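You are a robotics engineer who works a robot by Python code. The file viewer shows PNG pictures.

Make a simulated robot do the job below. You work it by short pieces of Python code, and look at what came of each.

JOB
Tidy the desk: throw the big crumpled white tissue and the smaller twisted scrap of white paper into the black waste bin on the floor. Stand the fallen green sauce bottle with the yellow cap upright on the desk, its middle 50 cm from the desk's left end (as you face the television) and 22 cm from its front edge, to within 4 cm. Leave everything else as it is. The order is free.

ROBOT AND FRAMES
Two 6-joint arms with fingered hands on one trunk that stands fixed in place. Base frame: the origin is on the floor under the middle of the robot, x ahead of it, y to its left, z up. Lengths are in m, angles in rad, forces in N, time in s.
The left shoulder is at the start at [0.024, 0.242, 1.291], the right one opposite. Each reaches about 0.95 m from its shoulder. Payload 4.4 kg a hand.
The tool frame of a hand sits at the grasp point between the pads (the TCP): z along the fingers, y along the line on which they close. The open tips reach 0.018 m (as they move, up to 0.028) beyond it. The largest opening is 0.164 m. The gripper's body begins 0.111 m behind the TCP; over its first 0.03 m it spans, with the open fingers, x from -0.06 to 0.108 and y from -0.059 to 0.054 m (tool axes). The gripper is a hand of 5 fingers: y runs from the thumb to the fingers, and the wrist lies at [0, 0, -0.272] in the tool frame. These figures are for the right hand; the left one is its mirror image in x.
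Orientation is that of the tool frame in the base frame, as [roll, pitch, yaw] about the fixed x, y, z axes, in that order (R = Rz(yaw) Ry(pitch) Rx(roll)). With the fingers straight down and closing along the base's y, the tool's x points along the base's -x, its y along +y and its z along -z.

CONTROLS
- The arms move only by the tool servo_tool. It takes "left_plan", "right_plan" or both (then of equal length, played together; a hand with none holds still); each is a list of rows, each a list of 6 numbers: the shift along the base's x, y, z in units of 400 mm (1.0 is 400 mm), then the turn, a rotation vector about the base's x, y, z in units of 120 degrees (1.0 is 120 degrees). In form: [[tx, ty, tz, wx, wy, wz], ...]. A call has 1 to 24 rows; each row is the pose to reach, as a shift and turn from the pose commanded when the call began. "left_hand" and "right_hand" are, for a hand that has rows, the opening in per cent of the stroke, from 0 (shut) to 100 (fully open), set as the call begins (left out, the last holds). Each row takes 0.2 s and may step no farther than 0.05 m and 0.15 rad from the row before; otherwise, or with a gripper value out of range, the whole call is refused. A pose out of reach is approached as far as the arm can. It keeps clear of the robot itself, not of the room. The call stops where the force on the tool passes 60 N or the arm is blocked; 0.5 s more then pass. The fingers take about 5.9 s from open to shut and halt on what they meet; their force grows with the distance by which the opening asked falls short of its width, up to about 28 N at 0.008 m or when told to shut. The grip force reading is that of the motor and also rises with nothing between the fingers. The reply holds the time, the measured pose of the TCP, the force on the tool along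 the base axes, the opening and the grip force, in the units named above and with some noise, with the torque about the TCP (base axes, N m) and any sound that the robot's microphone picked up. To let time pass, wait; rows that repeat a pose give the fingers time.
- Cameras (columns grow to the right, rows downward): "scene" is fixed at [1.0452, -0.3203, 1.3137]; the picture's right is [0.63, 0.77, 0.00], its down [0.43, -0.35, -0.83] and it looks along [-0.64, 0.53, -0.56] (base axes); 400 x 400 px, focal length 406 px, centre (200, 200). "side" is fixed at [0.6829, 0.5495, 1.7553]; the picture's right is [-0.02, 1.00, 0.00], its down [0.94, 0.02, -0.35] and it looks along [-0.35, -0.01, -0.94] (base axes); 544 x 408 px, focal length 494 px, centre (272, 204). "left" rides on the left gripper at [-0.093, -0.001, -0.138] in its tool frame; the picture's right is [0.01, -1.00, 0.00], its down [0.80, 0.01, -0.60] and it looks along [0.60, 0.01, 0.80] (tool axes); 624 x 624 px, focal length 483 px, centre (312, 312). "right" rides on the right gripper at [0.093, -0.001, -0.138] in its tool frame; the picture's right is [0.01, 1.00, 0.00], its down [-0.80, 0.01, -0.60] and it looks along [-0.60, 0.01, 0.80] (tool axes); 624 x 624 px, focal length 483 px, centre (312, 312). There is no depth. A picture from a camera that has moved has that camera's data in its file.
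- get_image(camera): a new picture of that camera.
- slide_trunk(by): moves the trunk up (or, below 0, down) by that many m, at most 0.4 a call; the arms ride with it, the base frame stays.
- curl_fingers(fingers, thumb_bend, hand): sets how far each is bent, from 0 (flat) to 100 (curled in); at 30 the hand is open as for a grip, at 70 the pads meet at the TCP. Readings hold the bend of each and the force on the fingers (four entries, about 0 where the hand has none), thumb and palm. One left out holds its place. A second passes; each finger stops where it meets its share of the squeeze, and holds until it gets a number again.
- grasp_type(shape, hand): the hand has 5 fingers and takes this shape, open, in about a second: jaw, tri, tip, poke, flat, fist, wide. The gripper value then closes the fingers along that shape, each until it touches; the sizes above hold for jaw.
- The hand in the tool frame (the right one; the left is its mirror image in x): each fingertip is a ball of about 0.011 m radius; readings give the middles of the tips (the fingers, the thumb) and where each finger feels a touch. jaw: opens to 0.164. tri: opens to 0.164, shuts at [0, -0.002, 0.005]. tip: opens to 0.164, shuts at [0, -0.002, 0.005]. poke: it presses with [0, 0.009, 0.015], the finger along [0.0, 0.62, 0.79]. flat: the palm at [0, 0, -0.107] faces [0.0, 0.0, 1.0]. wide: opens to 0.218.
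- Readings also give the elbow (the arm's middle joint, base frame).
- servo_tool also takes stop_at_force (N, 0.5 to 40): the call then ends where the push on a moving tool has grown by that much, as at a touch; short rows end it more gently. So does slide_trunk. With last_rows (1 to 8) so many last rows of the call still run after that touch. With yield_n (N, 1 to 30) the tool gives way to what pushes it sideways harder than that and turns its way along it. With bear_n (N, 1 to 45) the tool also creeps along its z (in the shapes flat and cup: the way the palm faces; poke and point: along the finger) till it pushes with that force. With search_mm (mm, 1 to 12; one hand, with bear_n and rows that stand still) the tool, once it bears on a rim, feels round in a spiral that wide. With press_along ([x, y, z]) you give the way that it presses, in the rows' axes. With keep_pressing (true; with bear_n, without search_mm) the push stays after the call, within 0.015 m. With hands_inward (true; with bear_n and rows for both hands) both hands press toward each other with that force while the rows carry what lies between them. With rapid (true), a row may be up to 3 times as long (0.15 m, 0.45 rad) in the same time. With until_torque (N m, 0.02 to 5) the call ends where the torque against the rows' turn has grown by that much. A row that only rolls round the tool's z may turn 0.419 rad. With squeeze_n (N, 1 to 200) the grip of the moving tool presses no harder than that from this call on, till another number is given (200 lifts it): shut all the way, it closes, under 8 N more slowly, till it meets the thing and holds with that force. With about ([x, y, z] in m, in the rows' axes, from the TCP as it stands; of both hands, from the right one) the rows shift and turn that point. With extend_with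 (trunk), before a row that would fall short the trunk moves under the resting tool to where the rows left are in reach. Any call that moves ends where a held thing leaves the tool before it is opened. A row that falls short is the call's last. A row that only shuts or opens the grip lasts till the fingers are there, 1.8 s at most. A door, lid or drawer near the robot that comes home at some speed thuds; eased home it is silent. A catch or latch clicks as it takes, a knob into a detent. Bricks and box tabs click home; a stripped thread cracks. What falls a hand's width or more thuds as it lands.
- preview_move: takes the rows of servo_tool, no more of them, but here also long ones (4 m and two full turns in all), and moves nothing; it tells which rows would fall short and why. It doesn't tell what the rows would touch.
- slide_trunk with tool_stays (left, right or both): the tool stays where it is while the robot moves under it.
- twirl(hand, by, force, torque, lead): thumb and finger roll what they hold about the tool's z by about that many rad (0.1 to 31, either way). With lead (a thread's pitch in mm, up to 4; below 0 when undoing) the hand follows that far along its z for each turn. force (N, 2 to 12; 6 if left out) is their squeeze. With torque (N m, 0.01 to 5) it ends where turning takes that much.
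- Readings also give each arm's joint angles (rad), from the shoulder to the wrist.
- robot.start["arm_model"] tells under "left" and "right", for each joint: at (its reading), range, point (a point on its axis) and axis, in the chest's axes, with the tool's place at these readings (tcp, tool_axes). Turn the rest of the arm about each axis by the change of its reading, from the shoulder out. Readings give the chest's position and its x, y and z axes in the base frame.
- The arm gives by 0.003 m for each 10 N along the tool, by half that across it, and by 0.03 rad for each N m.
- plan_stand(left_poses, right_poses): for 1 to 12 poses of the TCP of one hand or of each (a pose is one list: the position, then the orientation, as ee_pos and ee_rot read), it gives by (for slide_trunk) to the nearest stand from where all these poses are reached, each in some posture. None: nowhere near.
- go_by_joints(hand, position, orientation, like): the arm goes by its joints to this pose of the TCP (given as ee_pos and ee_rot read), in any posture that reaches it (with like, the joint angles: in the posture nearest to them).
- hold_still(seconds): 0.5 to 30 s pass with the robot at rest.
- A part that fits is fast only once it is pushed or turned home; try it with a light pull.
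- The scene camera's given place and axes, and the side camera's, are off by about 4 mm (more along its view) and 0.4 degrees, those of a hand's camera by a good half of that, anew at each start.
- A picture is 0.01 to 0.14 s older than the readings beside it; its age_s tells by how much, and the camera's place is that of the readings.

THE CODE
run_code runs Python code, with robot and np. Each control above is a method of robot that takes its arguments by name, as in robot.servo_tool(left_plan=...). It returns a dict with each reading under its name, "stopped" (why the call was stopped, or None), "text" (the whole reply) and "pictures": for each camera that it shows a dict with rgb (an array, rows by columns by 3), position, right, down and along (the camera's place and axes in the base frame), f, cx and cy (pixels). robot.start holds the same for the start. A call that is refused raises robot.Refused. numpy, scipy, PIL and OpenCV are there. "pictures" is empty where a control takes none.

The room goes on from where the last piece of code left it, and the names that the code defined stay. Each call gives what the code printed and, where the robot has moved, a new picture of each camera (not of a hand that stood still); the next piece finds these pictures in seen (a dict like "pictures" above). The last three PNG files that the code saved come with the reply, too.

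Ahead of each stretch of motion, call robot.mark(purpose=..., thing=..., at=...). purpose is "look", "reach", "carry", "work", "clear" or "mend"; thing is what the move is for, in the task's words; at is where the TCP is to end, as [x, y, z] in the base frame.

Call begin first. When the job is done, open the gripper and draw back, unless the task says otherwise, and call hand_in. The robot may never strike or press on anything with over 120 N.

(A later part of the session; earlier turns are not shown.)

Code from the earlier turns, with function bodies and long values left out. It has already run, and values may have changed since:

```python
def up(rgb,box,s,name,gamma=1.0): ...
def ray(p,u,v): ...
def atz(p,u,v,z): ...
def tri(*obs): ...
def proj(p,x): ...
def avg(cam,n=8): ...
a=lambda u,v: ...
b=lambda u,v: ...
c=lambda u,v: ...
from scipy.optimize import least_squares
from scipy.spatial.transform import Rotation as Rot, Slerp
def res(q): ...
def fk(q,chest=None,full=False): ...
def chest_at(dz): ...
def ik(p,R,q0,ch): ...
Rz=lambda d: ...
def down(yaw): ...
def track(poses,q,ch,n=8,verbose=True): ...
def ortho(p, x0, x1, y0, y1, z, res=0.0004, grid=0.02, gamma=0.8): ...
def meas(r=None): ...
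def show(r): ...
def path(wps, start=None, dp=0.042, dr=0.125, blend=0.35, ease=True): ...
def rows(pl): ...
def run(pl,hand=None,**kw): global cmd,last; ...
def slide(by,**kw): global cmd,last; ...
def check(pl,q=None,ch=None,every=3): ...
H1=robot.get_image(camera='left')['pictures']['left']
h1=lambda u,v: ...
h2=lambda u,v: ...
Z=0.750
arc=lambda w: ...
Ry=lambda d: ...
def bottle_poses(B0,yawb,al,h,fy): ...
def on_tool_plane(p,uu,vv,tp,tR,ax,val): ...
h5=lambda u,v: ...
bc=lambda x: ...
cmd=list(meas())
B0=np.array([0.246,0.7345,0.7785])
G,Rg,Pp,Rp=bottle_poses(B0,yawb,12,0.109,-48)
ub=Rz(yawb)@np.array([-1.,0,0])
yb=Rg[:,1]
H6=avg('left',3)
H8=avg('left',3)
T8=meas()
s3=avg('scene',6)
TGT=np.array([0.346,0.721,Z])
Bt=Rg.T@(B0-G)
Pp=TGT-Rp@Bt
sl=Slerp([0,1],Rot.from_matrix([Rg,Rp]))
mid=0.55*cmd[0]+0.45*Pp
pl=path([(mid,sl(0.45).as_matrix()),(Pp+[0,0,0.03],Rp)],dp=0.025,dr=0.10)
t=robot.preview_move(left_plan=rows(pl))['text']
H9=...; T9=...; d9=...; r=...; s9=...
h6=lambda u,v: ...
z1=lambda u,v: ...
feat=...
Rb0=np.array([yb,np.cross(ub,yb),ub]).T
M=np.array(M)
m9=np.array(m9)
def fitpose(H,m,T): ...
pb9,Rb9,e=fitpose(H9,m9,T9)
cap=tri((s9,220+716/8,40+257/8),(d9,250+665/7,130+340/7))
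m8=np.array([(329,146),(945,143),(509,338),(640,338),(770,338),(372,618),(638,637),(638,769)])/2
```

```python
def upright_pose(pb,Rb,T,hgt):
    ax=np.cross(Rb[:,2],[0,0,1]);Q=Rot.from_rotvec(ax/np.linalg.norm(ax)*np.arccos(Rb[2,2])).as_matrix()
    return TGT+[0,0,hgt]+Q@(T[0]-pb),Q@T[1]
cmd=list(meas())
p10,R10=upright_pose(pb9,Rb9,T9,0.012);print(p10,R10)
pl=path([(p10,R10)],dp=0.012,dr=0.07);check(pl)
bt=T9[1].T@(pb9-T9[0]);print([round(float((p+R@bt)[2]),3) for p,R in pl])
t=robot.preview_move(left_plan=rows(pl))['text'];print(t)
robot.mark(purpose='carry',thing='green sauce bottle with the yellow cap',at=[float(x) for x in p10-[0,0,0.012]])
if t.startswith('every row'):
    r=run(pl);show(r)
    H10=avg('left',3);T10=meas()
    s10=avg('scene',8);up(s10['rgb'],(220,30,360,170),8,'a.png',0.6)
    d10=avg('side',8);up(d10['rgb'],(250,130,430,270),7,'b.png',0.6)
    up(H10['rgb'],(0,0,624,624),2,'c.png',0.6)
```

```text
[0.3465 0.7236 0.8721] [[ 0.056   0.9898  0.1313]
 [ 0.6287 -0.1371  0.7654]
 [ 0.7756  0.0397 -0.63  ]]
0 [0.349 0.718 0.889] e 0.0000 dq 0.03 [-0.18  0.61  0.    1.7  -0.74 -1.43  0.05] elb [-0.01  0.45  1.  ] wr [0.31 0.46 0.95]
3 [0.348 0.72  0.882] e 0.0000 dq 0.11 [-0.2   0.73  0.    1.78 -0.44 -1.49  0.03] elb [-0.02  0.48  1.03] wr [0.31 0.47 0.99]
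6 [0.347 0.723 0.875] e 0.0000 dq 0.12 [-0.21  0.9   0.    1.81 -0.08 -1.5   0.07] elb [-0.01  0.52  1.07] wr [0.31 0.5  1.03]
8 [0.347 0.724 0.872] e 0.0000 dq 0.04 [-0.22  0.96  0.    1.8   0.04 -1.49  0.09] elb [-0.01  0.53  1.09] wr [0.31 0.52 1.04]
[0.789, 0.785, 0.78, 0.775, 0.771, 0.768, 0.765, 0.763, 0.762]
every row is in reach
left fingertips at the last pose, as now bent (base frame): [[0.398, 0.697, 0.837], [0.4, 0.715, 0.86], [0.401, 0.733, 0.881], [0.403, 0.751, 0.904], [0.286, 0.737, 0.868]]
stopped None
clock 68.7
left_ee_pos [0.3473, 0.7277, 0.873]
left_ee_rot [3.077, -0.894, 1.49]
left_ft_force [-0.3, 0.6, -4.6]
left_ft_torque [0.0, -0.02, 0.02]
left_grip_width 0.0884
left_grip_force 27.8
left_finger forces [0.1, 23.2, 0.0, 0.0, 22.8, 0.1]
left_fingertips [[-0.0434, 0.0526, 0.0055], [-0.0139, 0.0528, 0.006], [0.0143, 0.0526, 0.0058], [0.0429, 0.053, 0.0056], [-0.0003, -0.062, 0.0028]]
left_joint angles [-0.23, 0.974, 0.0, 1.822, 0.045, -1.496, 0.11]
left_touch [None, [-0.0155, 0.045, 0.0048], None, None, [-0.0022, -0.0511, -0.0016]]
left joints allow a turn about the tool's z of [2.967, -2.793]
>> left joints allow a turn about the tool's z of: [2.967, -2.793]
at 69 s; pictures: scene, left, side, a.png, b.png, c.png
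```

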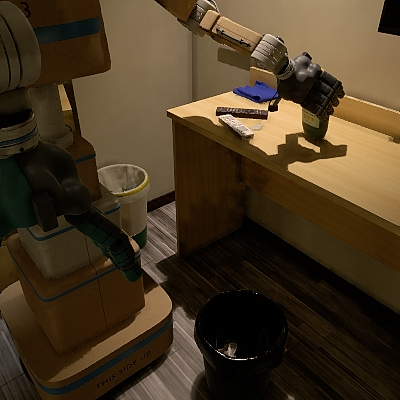

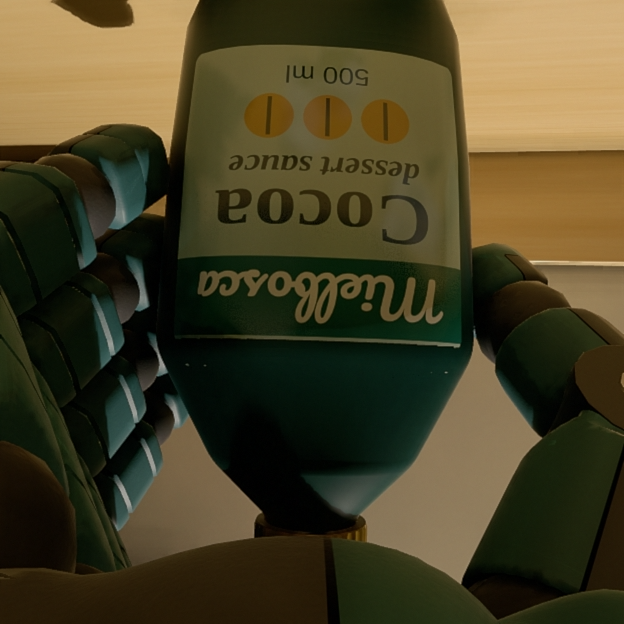

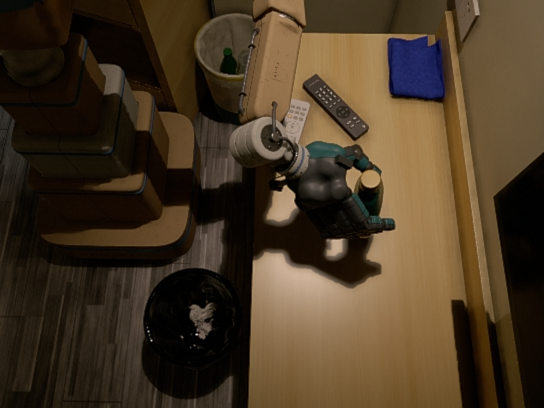

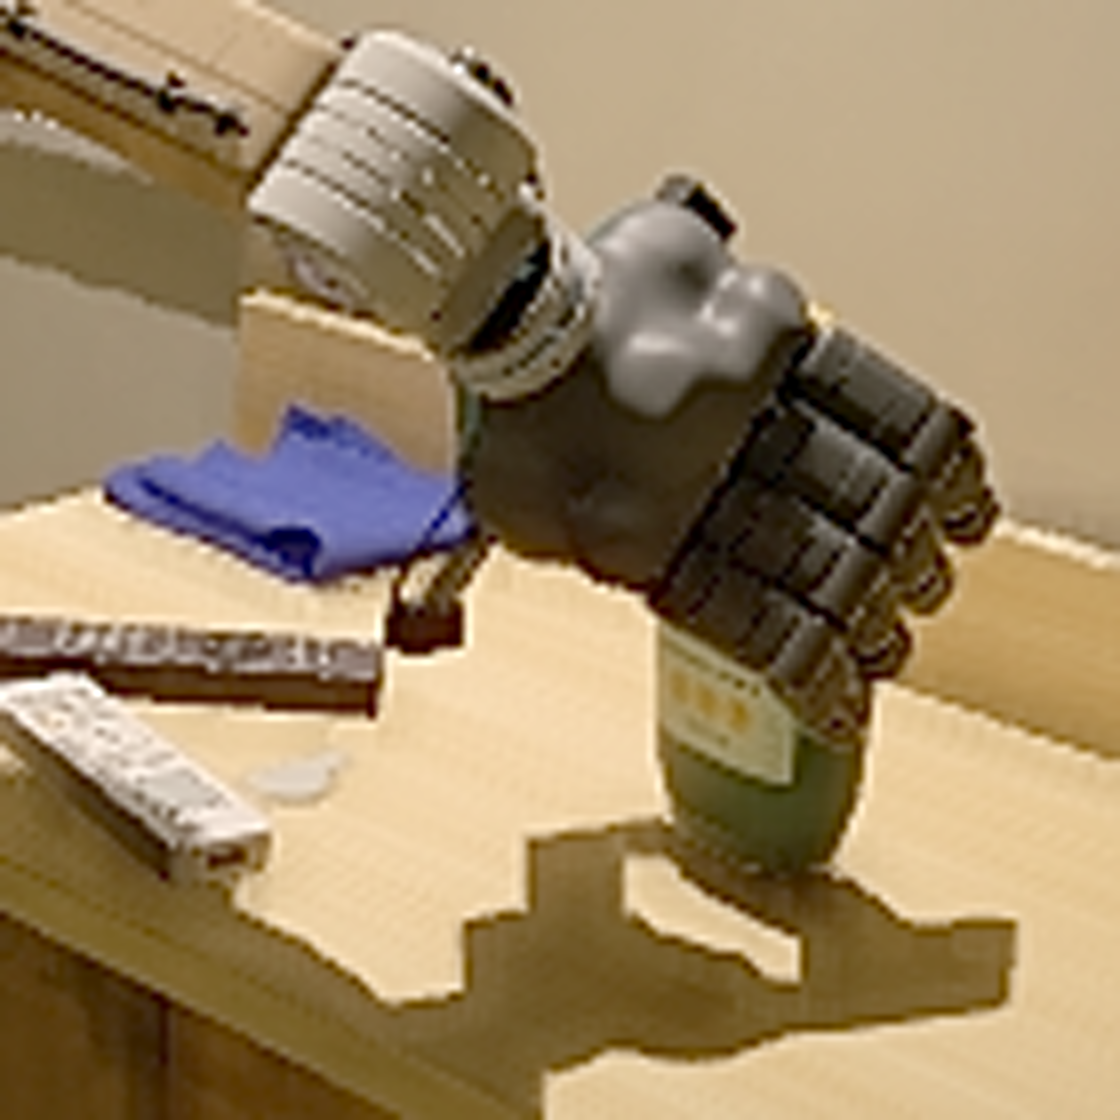

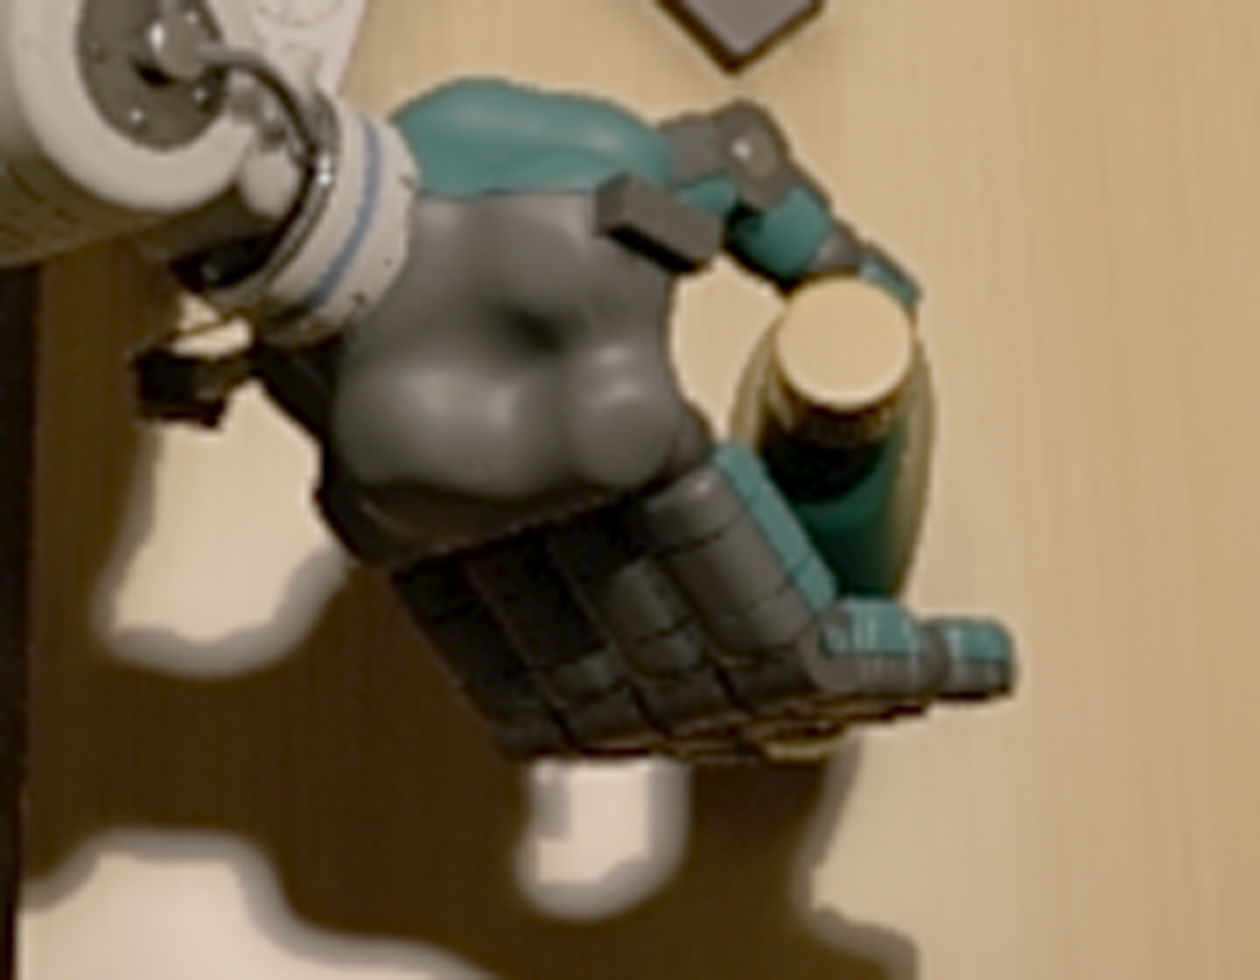

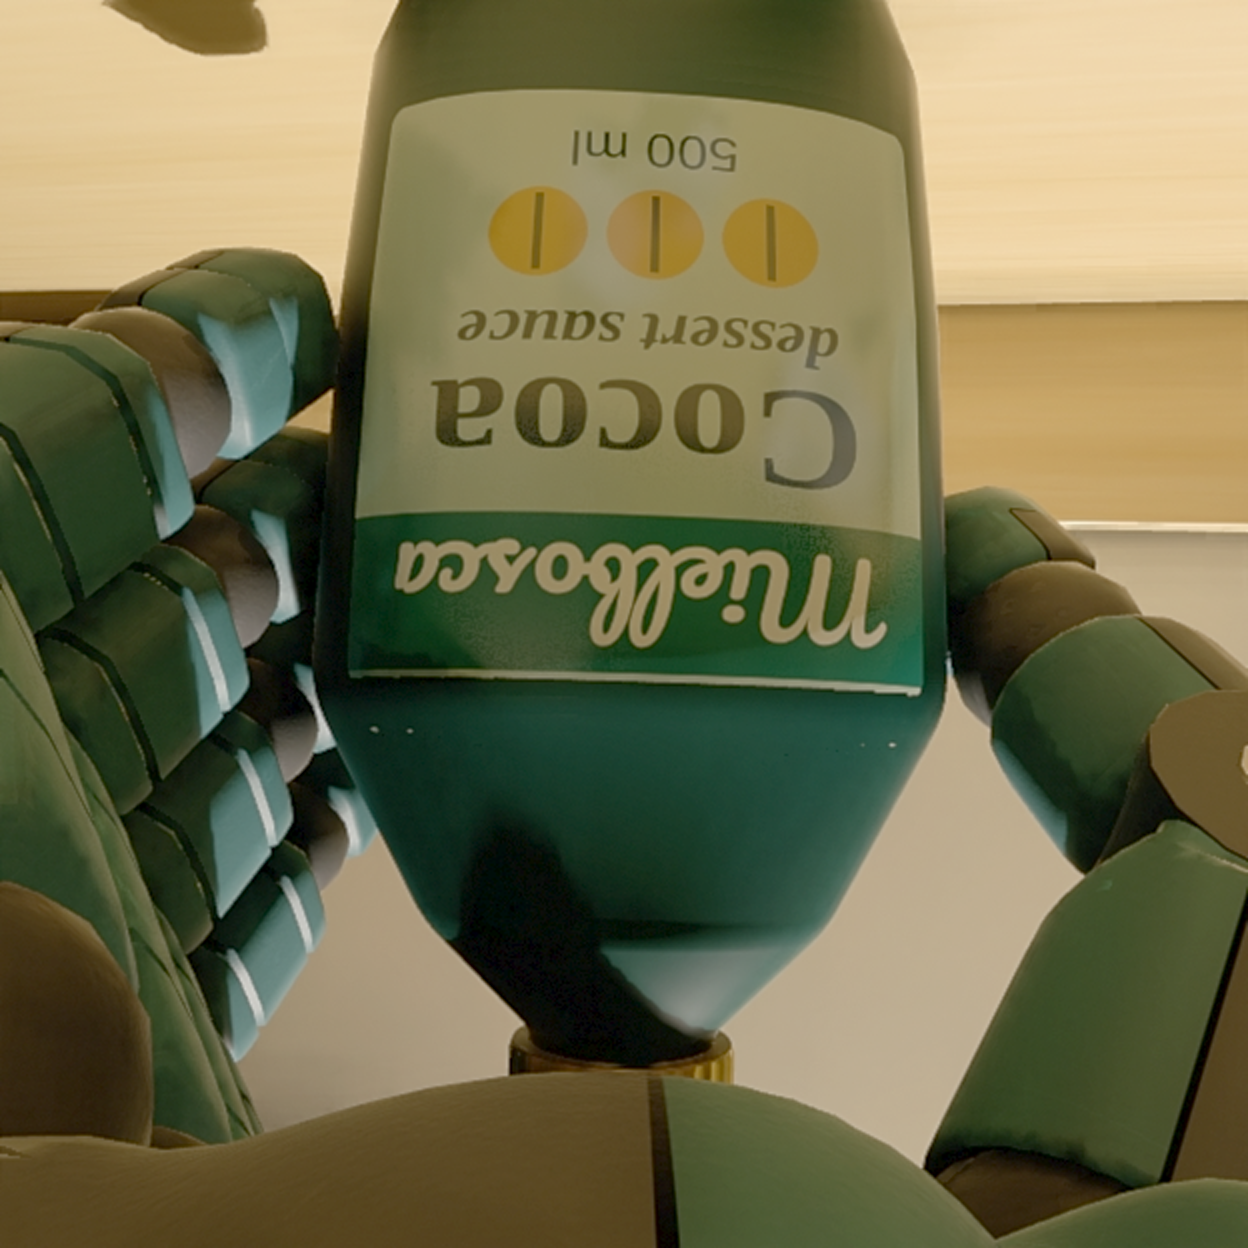

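```python
m10=np.array([(397,109),(900,141),(538,230),(655,234),(770,243),(356,518),(642,514),(636,680)])/2
pb10,Rb10,e=fitpose(H10,m10,T10);print(pb10,Rb10,e,np.degrees(np.arccos(Rb10[2,2])))
capm=pb10+0.207*Rb10[:,2];print('cap model',capm,'side',atz(d10,250+845/7,130+342/7,capm[2]-0.005))
print('dot scene',atz(s10,220+710/8,30+702/8,(pb10+Rb10@M[3])[2]-0.005),pb10+Rb10@M[3])
```

```text
[0.3467 0.7341 0.764 ] [[ 0.9792  0.2024 -0.0113]
 [-0.2026  0.9752 -0.0896]
 [-0.0071  0.09    0.9959]] 1.8372873879199574 5.178345507002244
cap model [0.3443 0.7155 0.9702] side [0.3335 0.7143 0.9652]
dot scene [0.3385 0.6949 0.821 ] [0.3398 0.6988 0.826 ]
at 69 s; pictures: none, as the robot has not moved
```

```python
# the commanded pose sits 4 mm further in y than my earlier resync; take it from the readings
cmd=[meas()[0],R10]
p11,R11=upright_pose(pb10,Rb10,T10,0.005);print(p11)
robot.mark(purpose='carry',thing='green sauce bottle with the yellow cap',at=[float(x) for x in p11-[0,0,0.005]])
pl=path([(p11,R11)],dp=0.004,dr=0.025,ease=False)+[(p11-[0,0,d],R11) for d in np.arange(0.0015,0.016,0.0015)]
r=run(pl,stop_at_force=4);show(r)
H11=avg('left',3);T11=meas()
s11=avg('scene',8);up(s11['rgb'],(220,30,360,170),8,'a.png',0.6)
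d11=avg('side',8);up(d11['rgb'],(250,130,430,270),7,'b.png',0.6)
up(H11['rgb'],(0,0,624,624),2,'c.png',0.6)
```

```text
[0.3479 0.7244 0.8641]
stopped stopped in row 6 (left hand): the force on the tool changed by as much as was asked; the commanded pose now lies on the row's line, as far along as the tool got
clock 70.4
left_ee_pos [0.3487, 0.7248, 0.8655]
left_ee_rot [3.094, -0.816, 1.487]
left_ft_force [0.4, -0.3, -2.6]
left_ft_torque [0.02, -0.03, 0.0]
left_grip_width 0.0884
left_grip_force 28.3
left_finger forces [0.1, 23.5, 0.0, 0.1, 23.1, 0.0]
left_fingertips [[-0.0434, 0.0526, 0.0055], [-0.0139, 0.0528, 0.006], [0.0143, 0.0526, 0.0058], [0.0429, 0.053, 0.0056], [-0.0003, -0.062, 0.0028]]
left_joint angles [-0.216, 1.009, 0.0, 1.801, 0.162, -1.491, 0.105]
left_touch [None, [-0.0147, 0.0448, 0.0056], None, None, [-0.0022, -0.0512, -0.0009]]
left joints allow a turn about the tool's z of [2.967, -2.793]
stopped in row 6 (left hand) the force on the tool changed by as much as was asked; the commanded pose now lies on the row's line, as far along as the tool got
>> left joints allow a turn about the tool's z of: [2.967, -2.793]
>> stopped in row 6 (left hand): the force on the tool changed by as much as was asked; the commanded pose now lies on the row's line, as far along as the tool got
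at 70 s; pictures: scene, left, side, a.png, b.png, c.png
```

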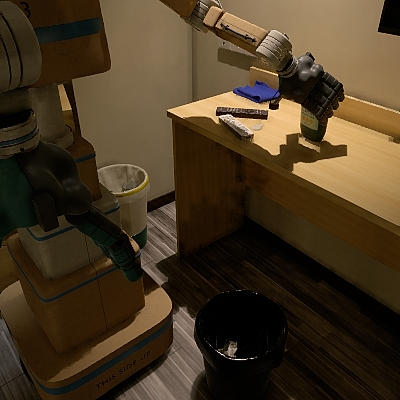

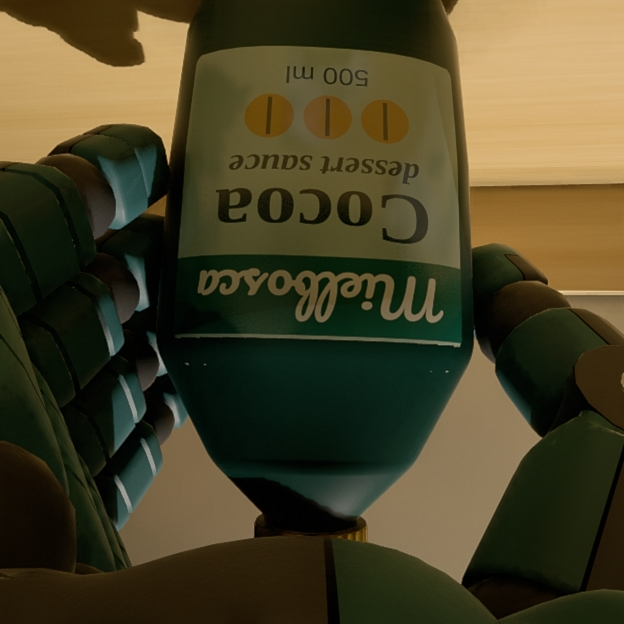

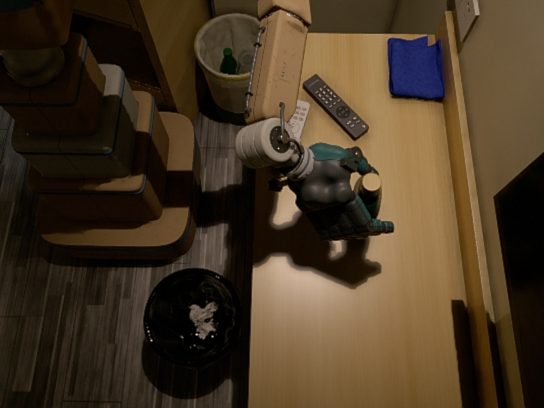

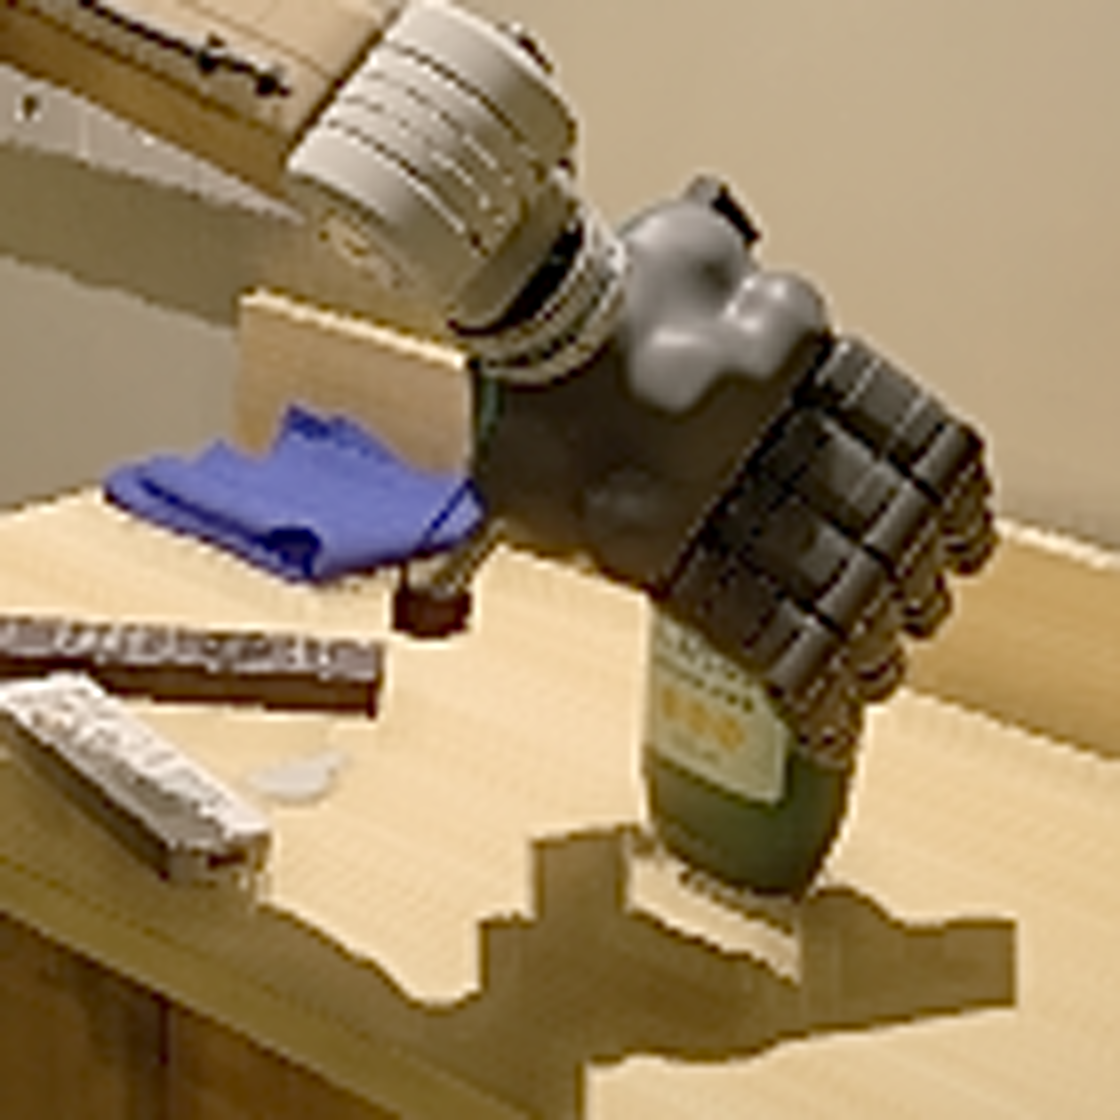

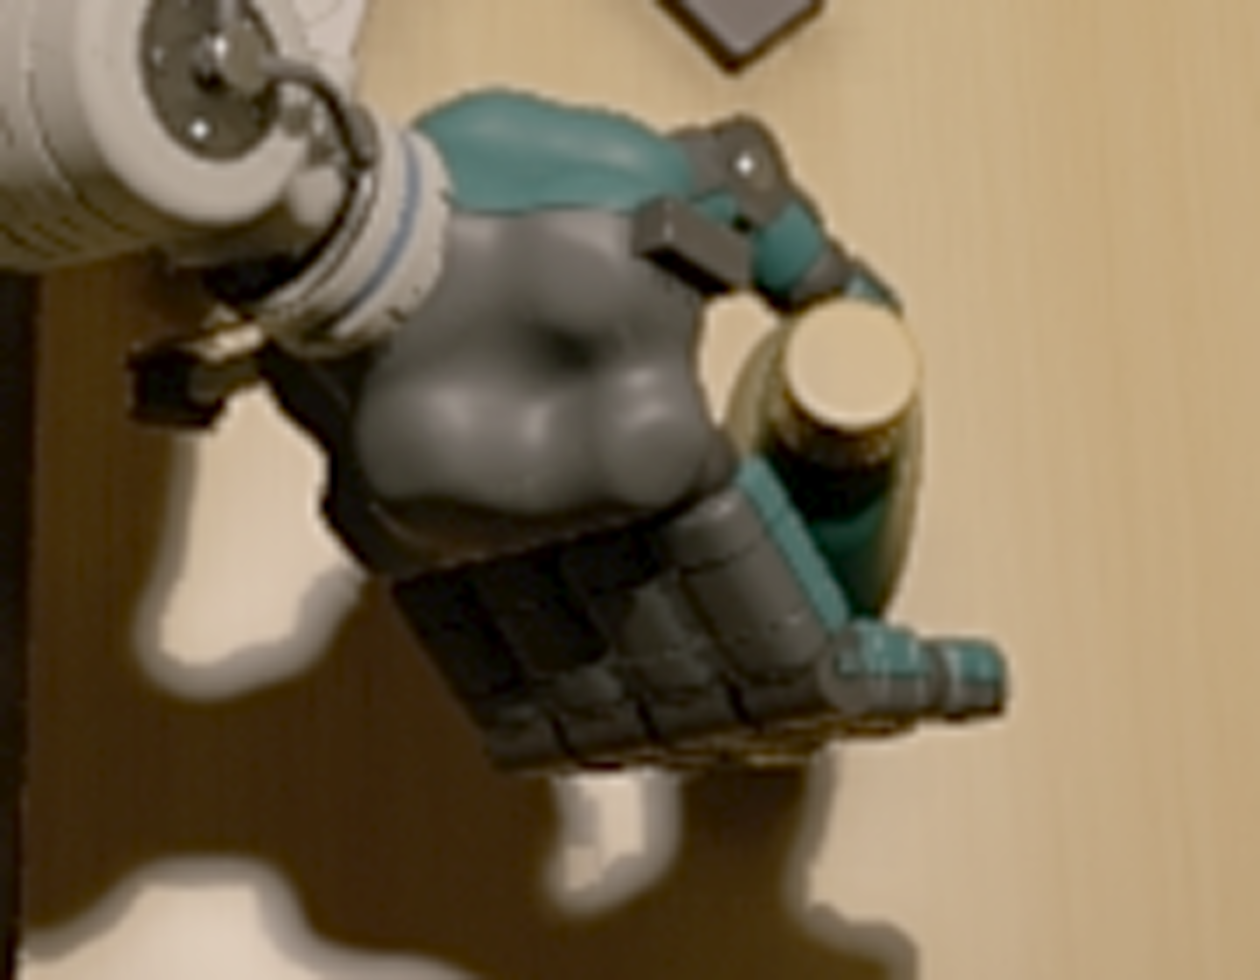

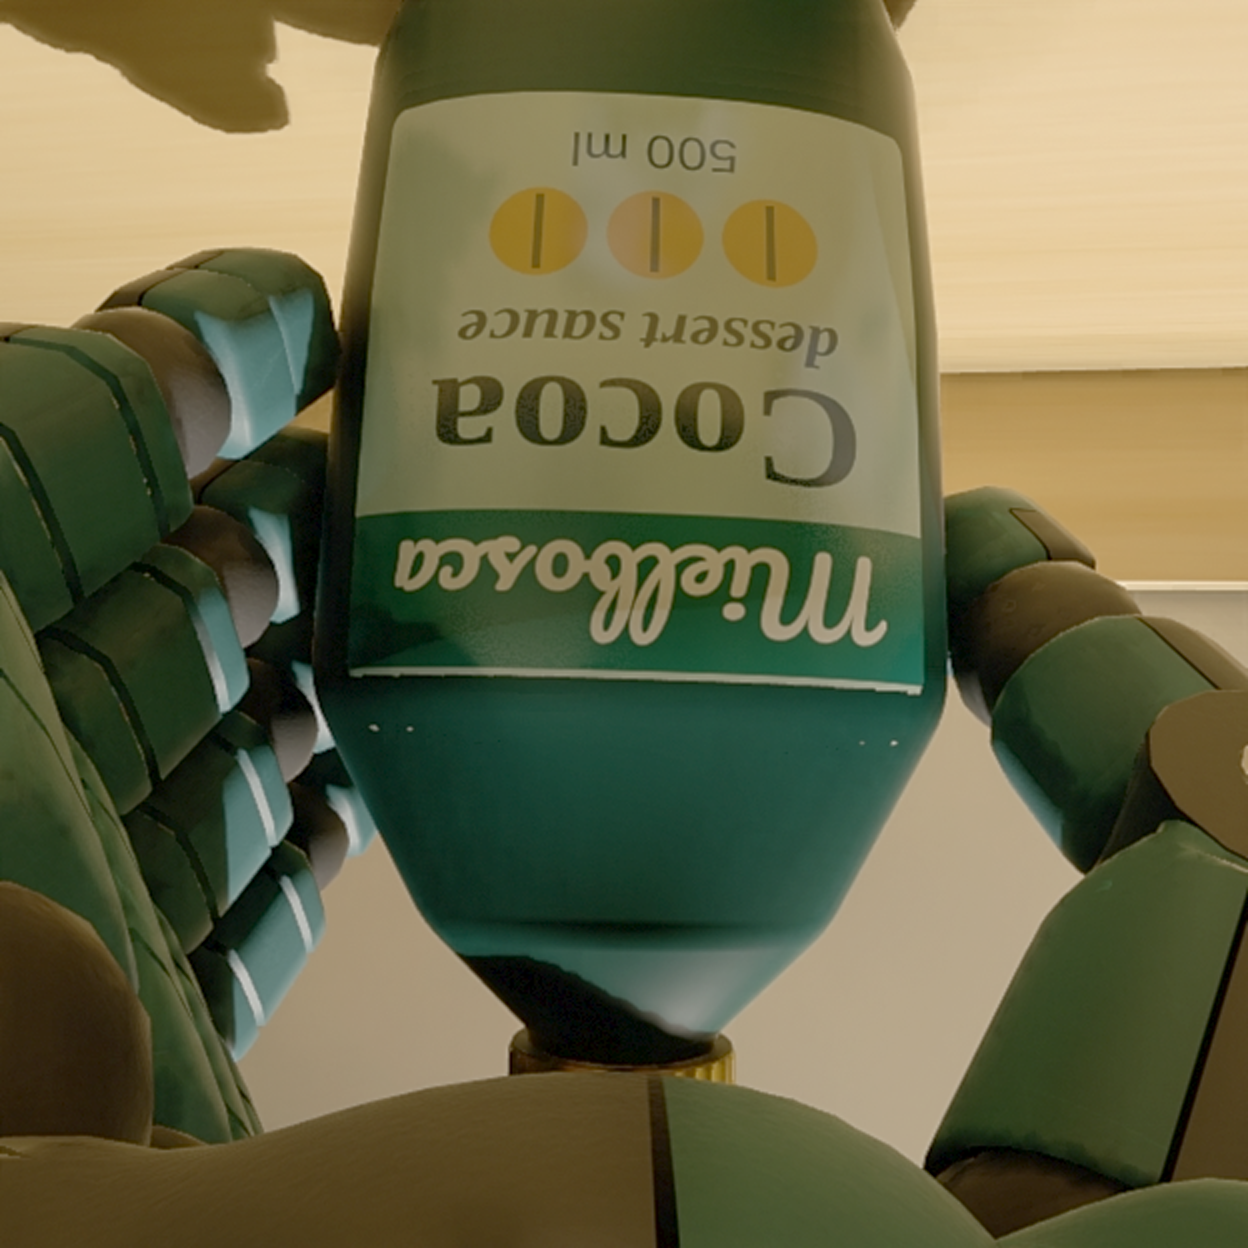

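```python
robot.mark(purpose='clear',thing='green sauce bottle with the yellow cap',at=[float(x) for x in cmd[0]-[0,0,0.001]])
r=run([(cmd[0]-[0,0,0.001],cmd[1])]*7,hand=85);show(r)
H12=avg('left',3);T12=meas()
up(H12['rgb'],(0,0,624,624),2,'c.png',0.6)
d12=avg('side',6);up(d12['rgb'],(250,130,430,270),7,'b.png',0.6)
```

```text
stopped None
clock 71.9
left_ee_pos [0.3476, 0.7222, 0.8641]
left_ee_rot [3.083, -0.811, 1.494]
left_ft_force [-0.5, 0.7, 1.3]
left_ft_torque [-0.06, -0.02, 0.0]
left_grip_width 0.1396
left_grip_force 0.0
left_finger forces [0.1, 0.0, 0.1, 0.0, 0.1, 0.0]
left_fingertips [[-0.0429, 0.08, 0.0069], [-0.0136, 0.0801, 0.0079], [0.0142, 0.08, 0.0076], [0.0434, 0.0792, 0.0068], [-0.0001, -0.085, 0.0025]]
left_joint angles [-0.222, 1.012, 0.0, 1.803, 0.169, -1.482, 0.113]
left_mean force [0.24, 0.46, 0.72]
right_mean force [0.08, -0.05, 0.04]
left joints allow a turn about the tool's z of [2.967, -2.793]
>> left joints allow a turn about the tool's z of: [2.967, -2.793]
at 72 s; pictures: scene, left, side, c.png, b.png
```

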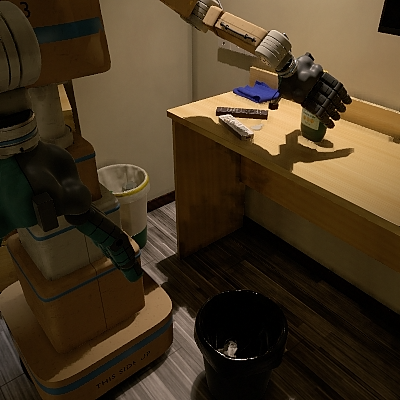

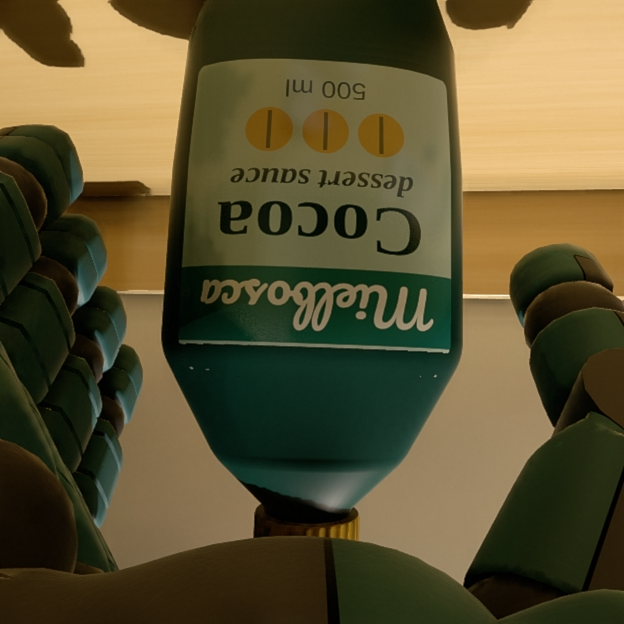

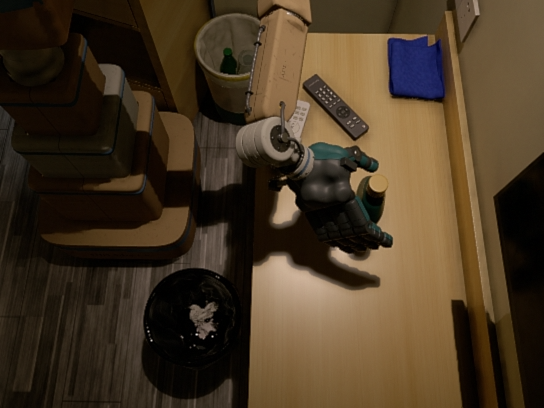

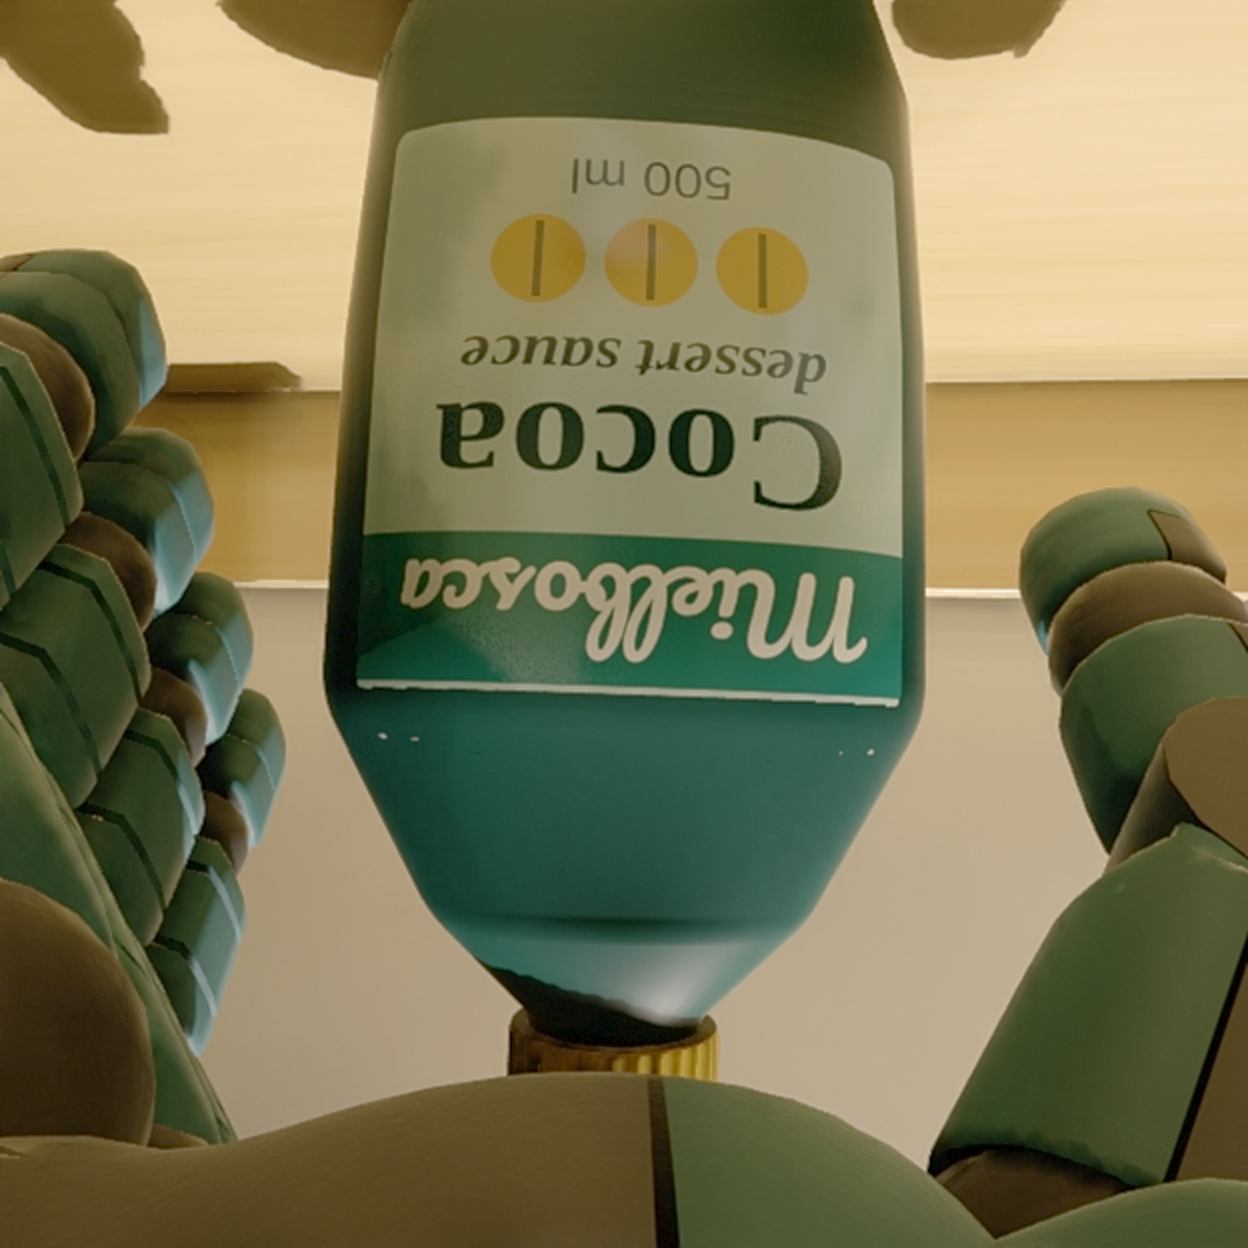

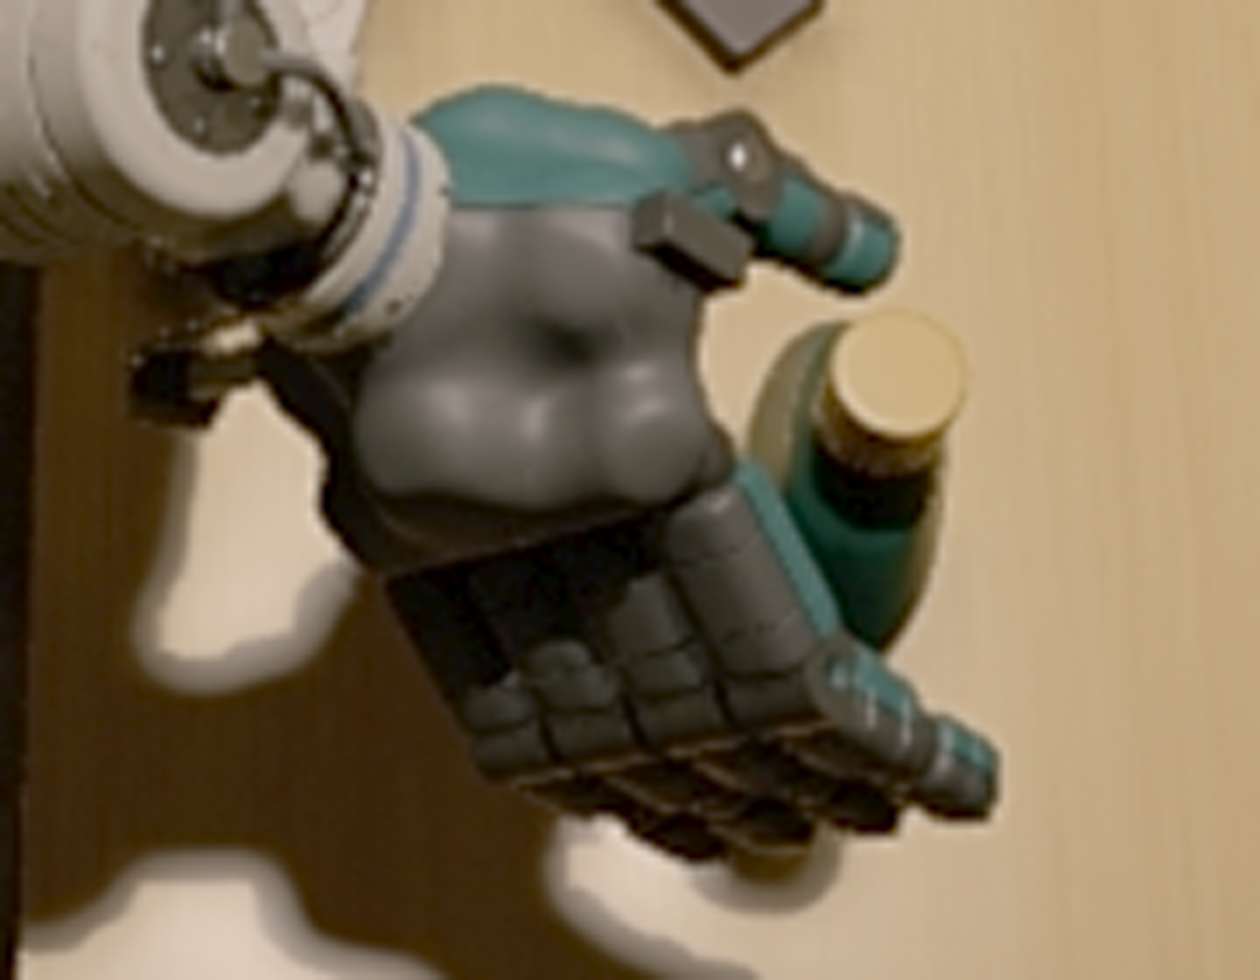

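```python
end=cmd[0]+np.array([-0.012,-0.145,0.085])
robot.mark(purpose='clear',thing='green sauce bottle with the yellow cap',at=[float(x) for x in end])
pl=path([(end,cmd[1])],dp=0.03);check(pl)
t=robot.preview_move(left_plan=rows(pl))['text'];print(t)
if t.startswith('every row'):
    r=run(pl,hand=100);show(r)
    H13=avg('left',3);s13=avg('scene',8);d13=avg('side',8)
    up(s13['rgb'],(160,20,380,180),6,'a.png',0.7)
    up(d13['rgb'],(120,0,544,408),3,'b.png',0.7)
```

```text
0 [0.348 0.717 0.869] e 0.0000 dq 0.03 [-0.19  0.98  0.    1.8   0.15 -1.51  0.08] elb [-0.01  0.54  1.09] wr [0.32 0.52 1.06]
3 [0.343 0.652 0.907] e 0.0000 dq 0.09 [-0.18  0.95  0.    2.02  0.12 -1.74  0.1 ] elb [-0.01  0.53  1.09] wr [0.31 0.46 1.09]
6 [0.337 0.588 0.945] e 0.0000 dq 0.06 [-0.12  0.84  0.    2.21  0.02 -1.99  0.02] elb [0.01 0.51 1.05] wr [0.31 0.39 1.13]
7 [0.337 0.58  0.95 ] e 0.0023 dq 0.02 [-0.12  0.83  0.    2.23  0.01 -2.01  0.01] elb [0.01 0.5  1.05] wr [0.31 0.38 1.13]
every row is in reach
left fingertips at the last pose, as now bent (base frame): [[0.414, 0.544, 0.916], [0.415, 0.564, 0.937], [0.417, 0.583, 0.958], [0.419, 0.603, 0.979], [0.252, 0.591, 0.944]]
stopped None
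clock 73.9
left_ee_pos [0.3376, 0.5791, 0.9472]
left_ee_rot [3.079, -0.81, 1.493]
left_ft_force [0.3, -0.3, 0.2]
left_ft_torque [-0.04, 0.04, 0.03]
left_grip_width 0.164
left_grip_force 0.1
left_finger forces [0.0, 0.1, 0.1, 0.0, 0.0, 0.1]
left_fingertips [[-0.043, 0.093, 0.006], [-0.0142, 0.0923, 0.007], [0.014, 0.093, 0.0069], [0.0431, 0.0931, 0.0079], [-0.0004, -0.0974, 0.0031]]
left_joint angles [-0.134, 0.853, 0.0, 2.26, 0.035, -2.012, 0.047]
left joints allow a turn about the tool's z of [2.967, -2.967]
>> left joints allow a turn about the tool's z of: [2.967, -2.967]
at 74 s; pictures: scene, left, side, a.png, b.png
```

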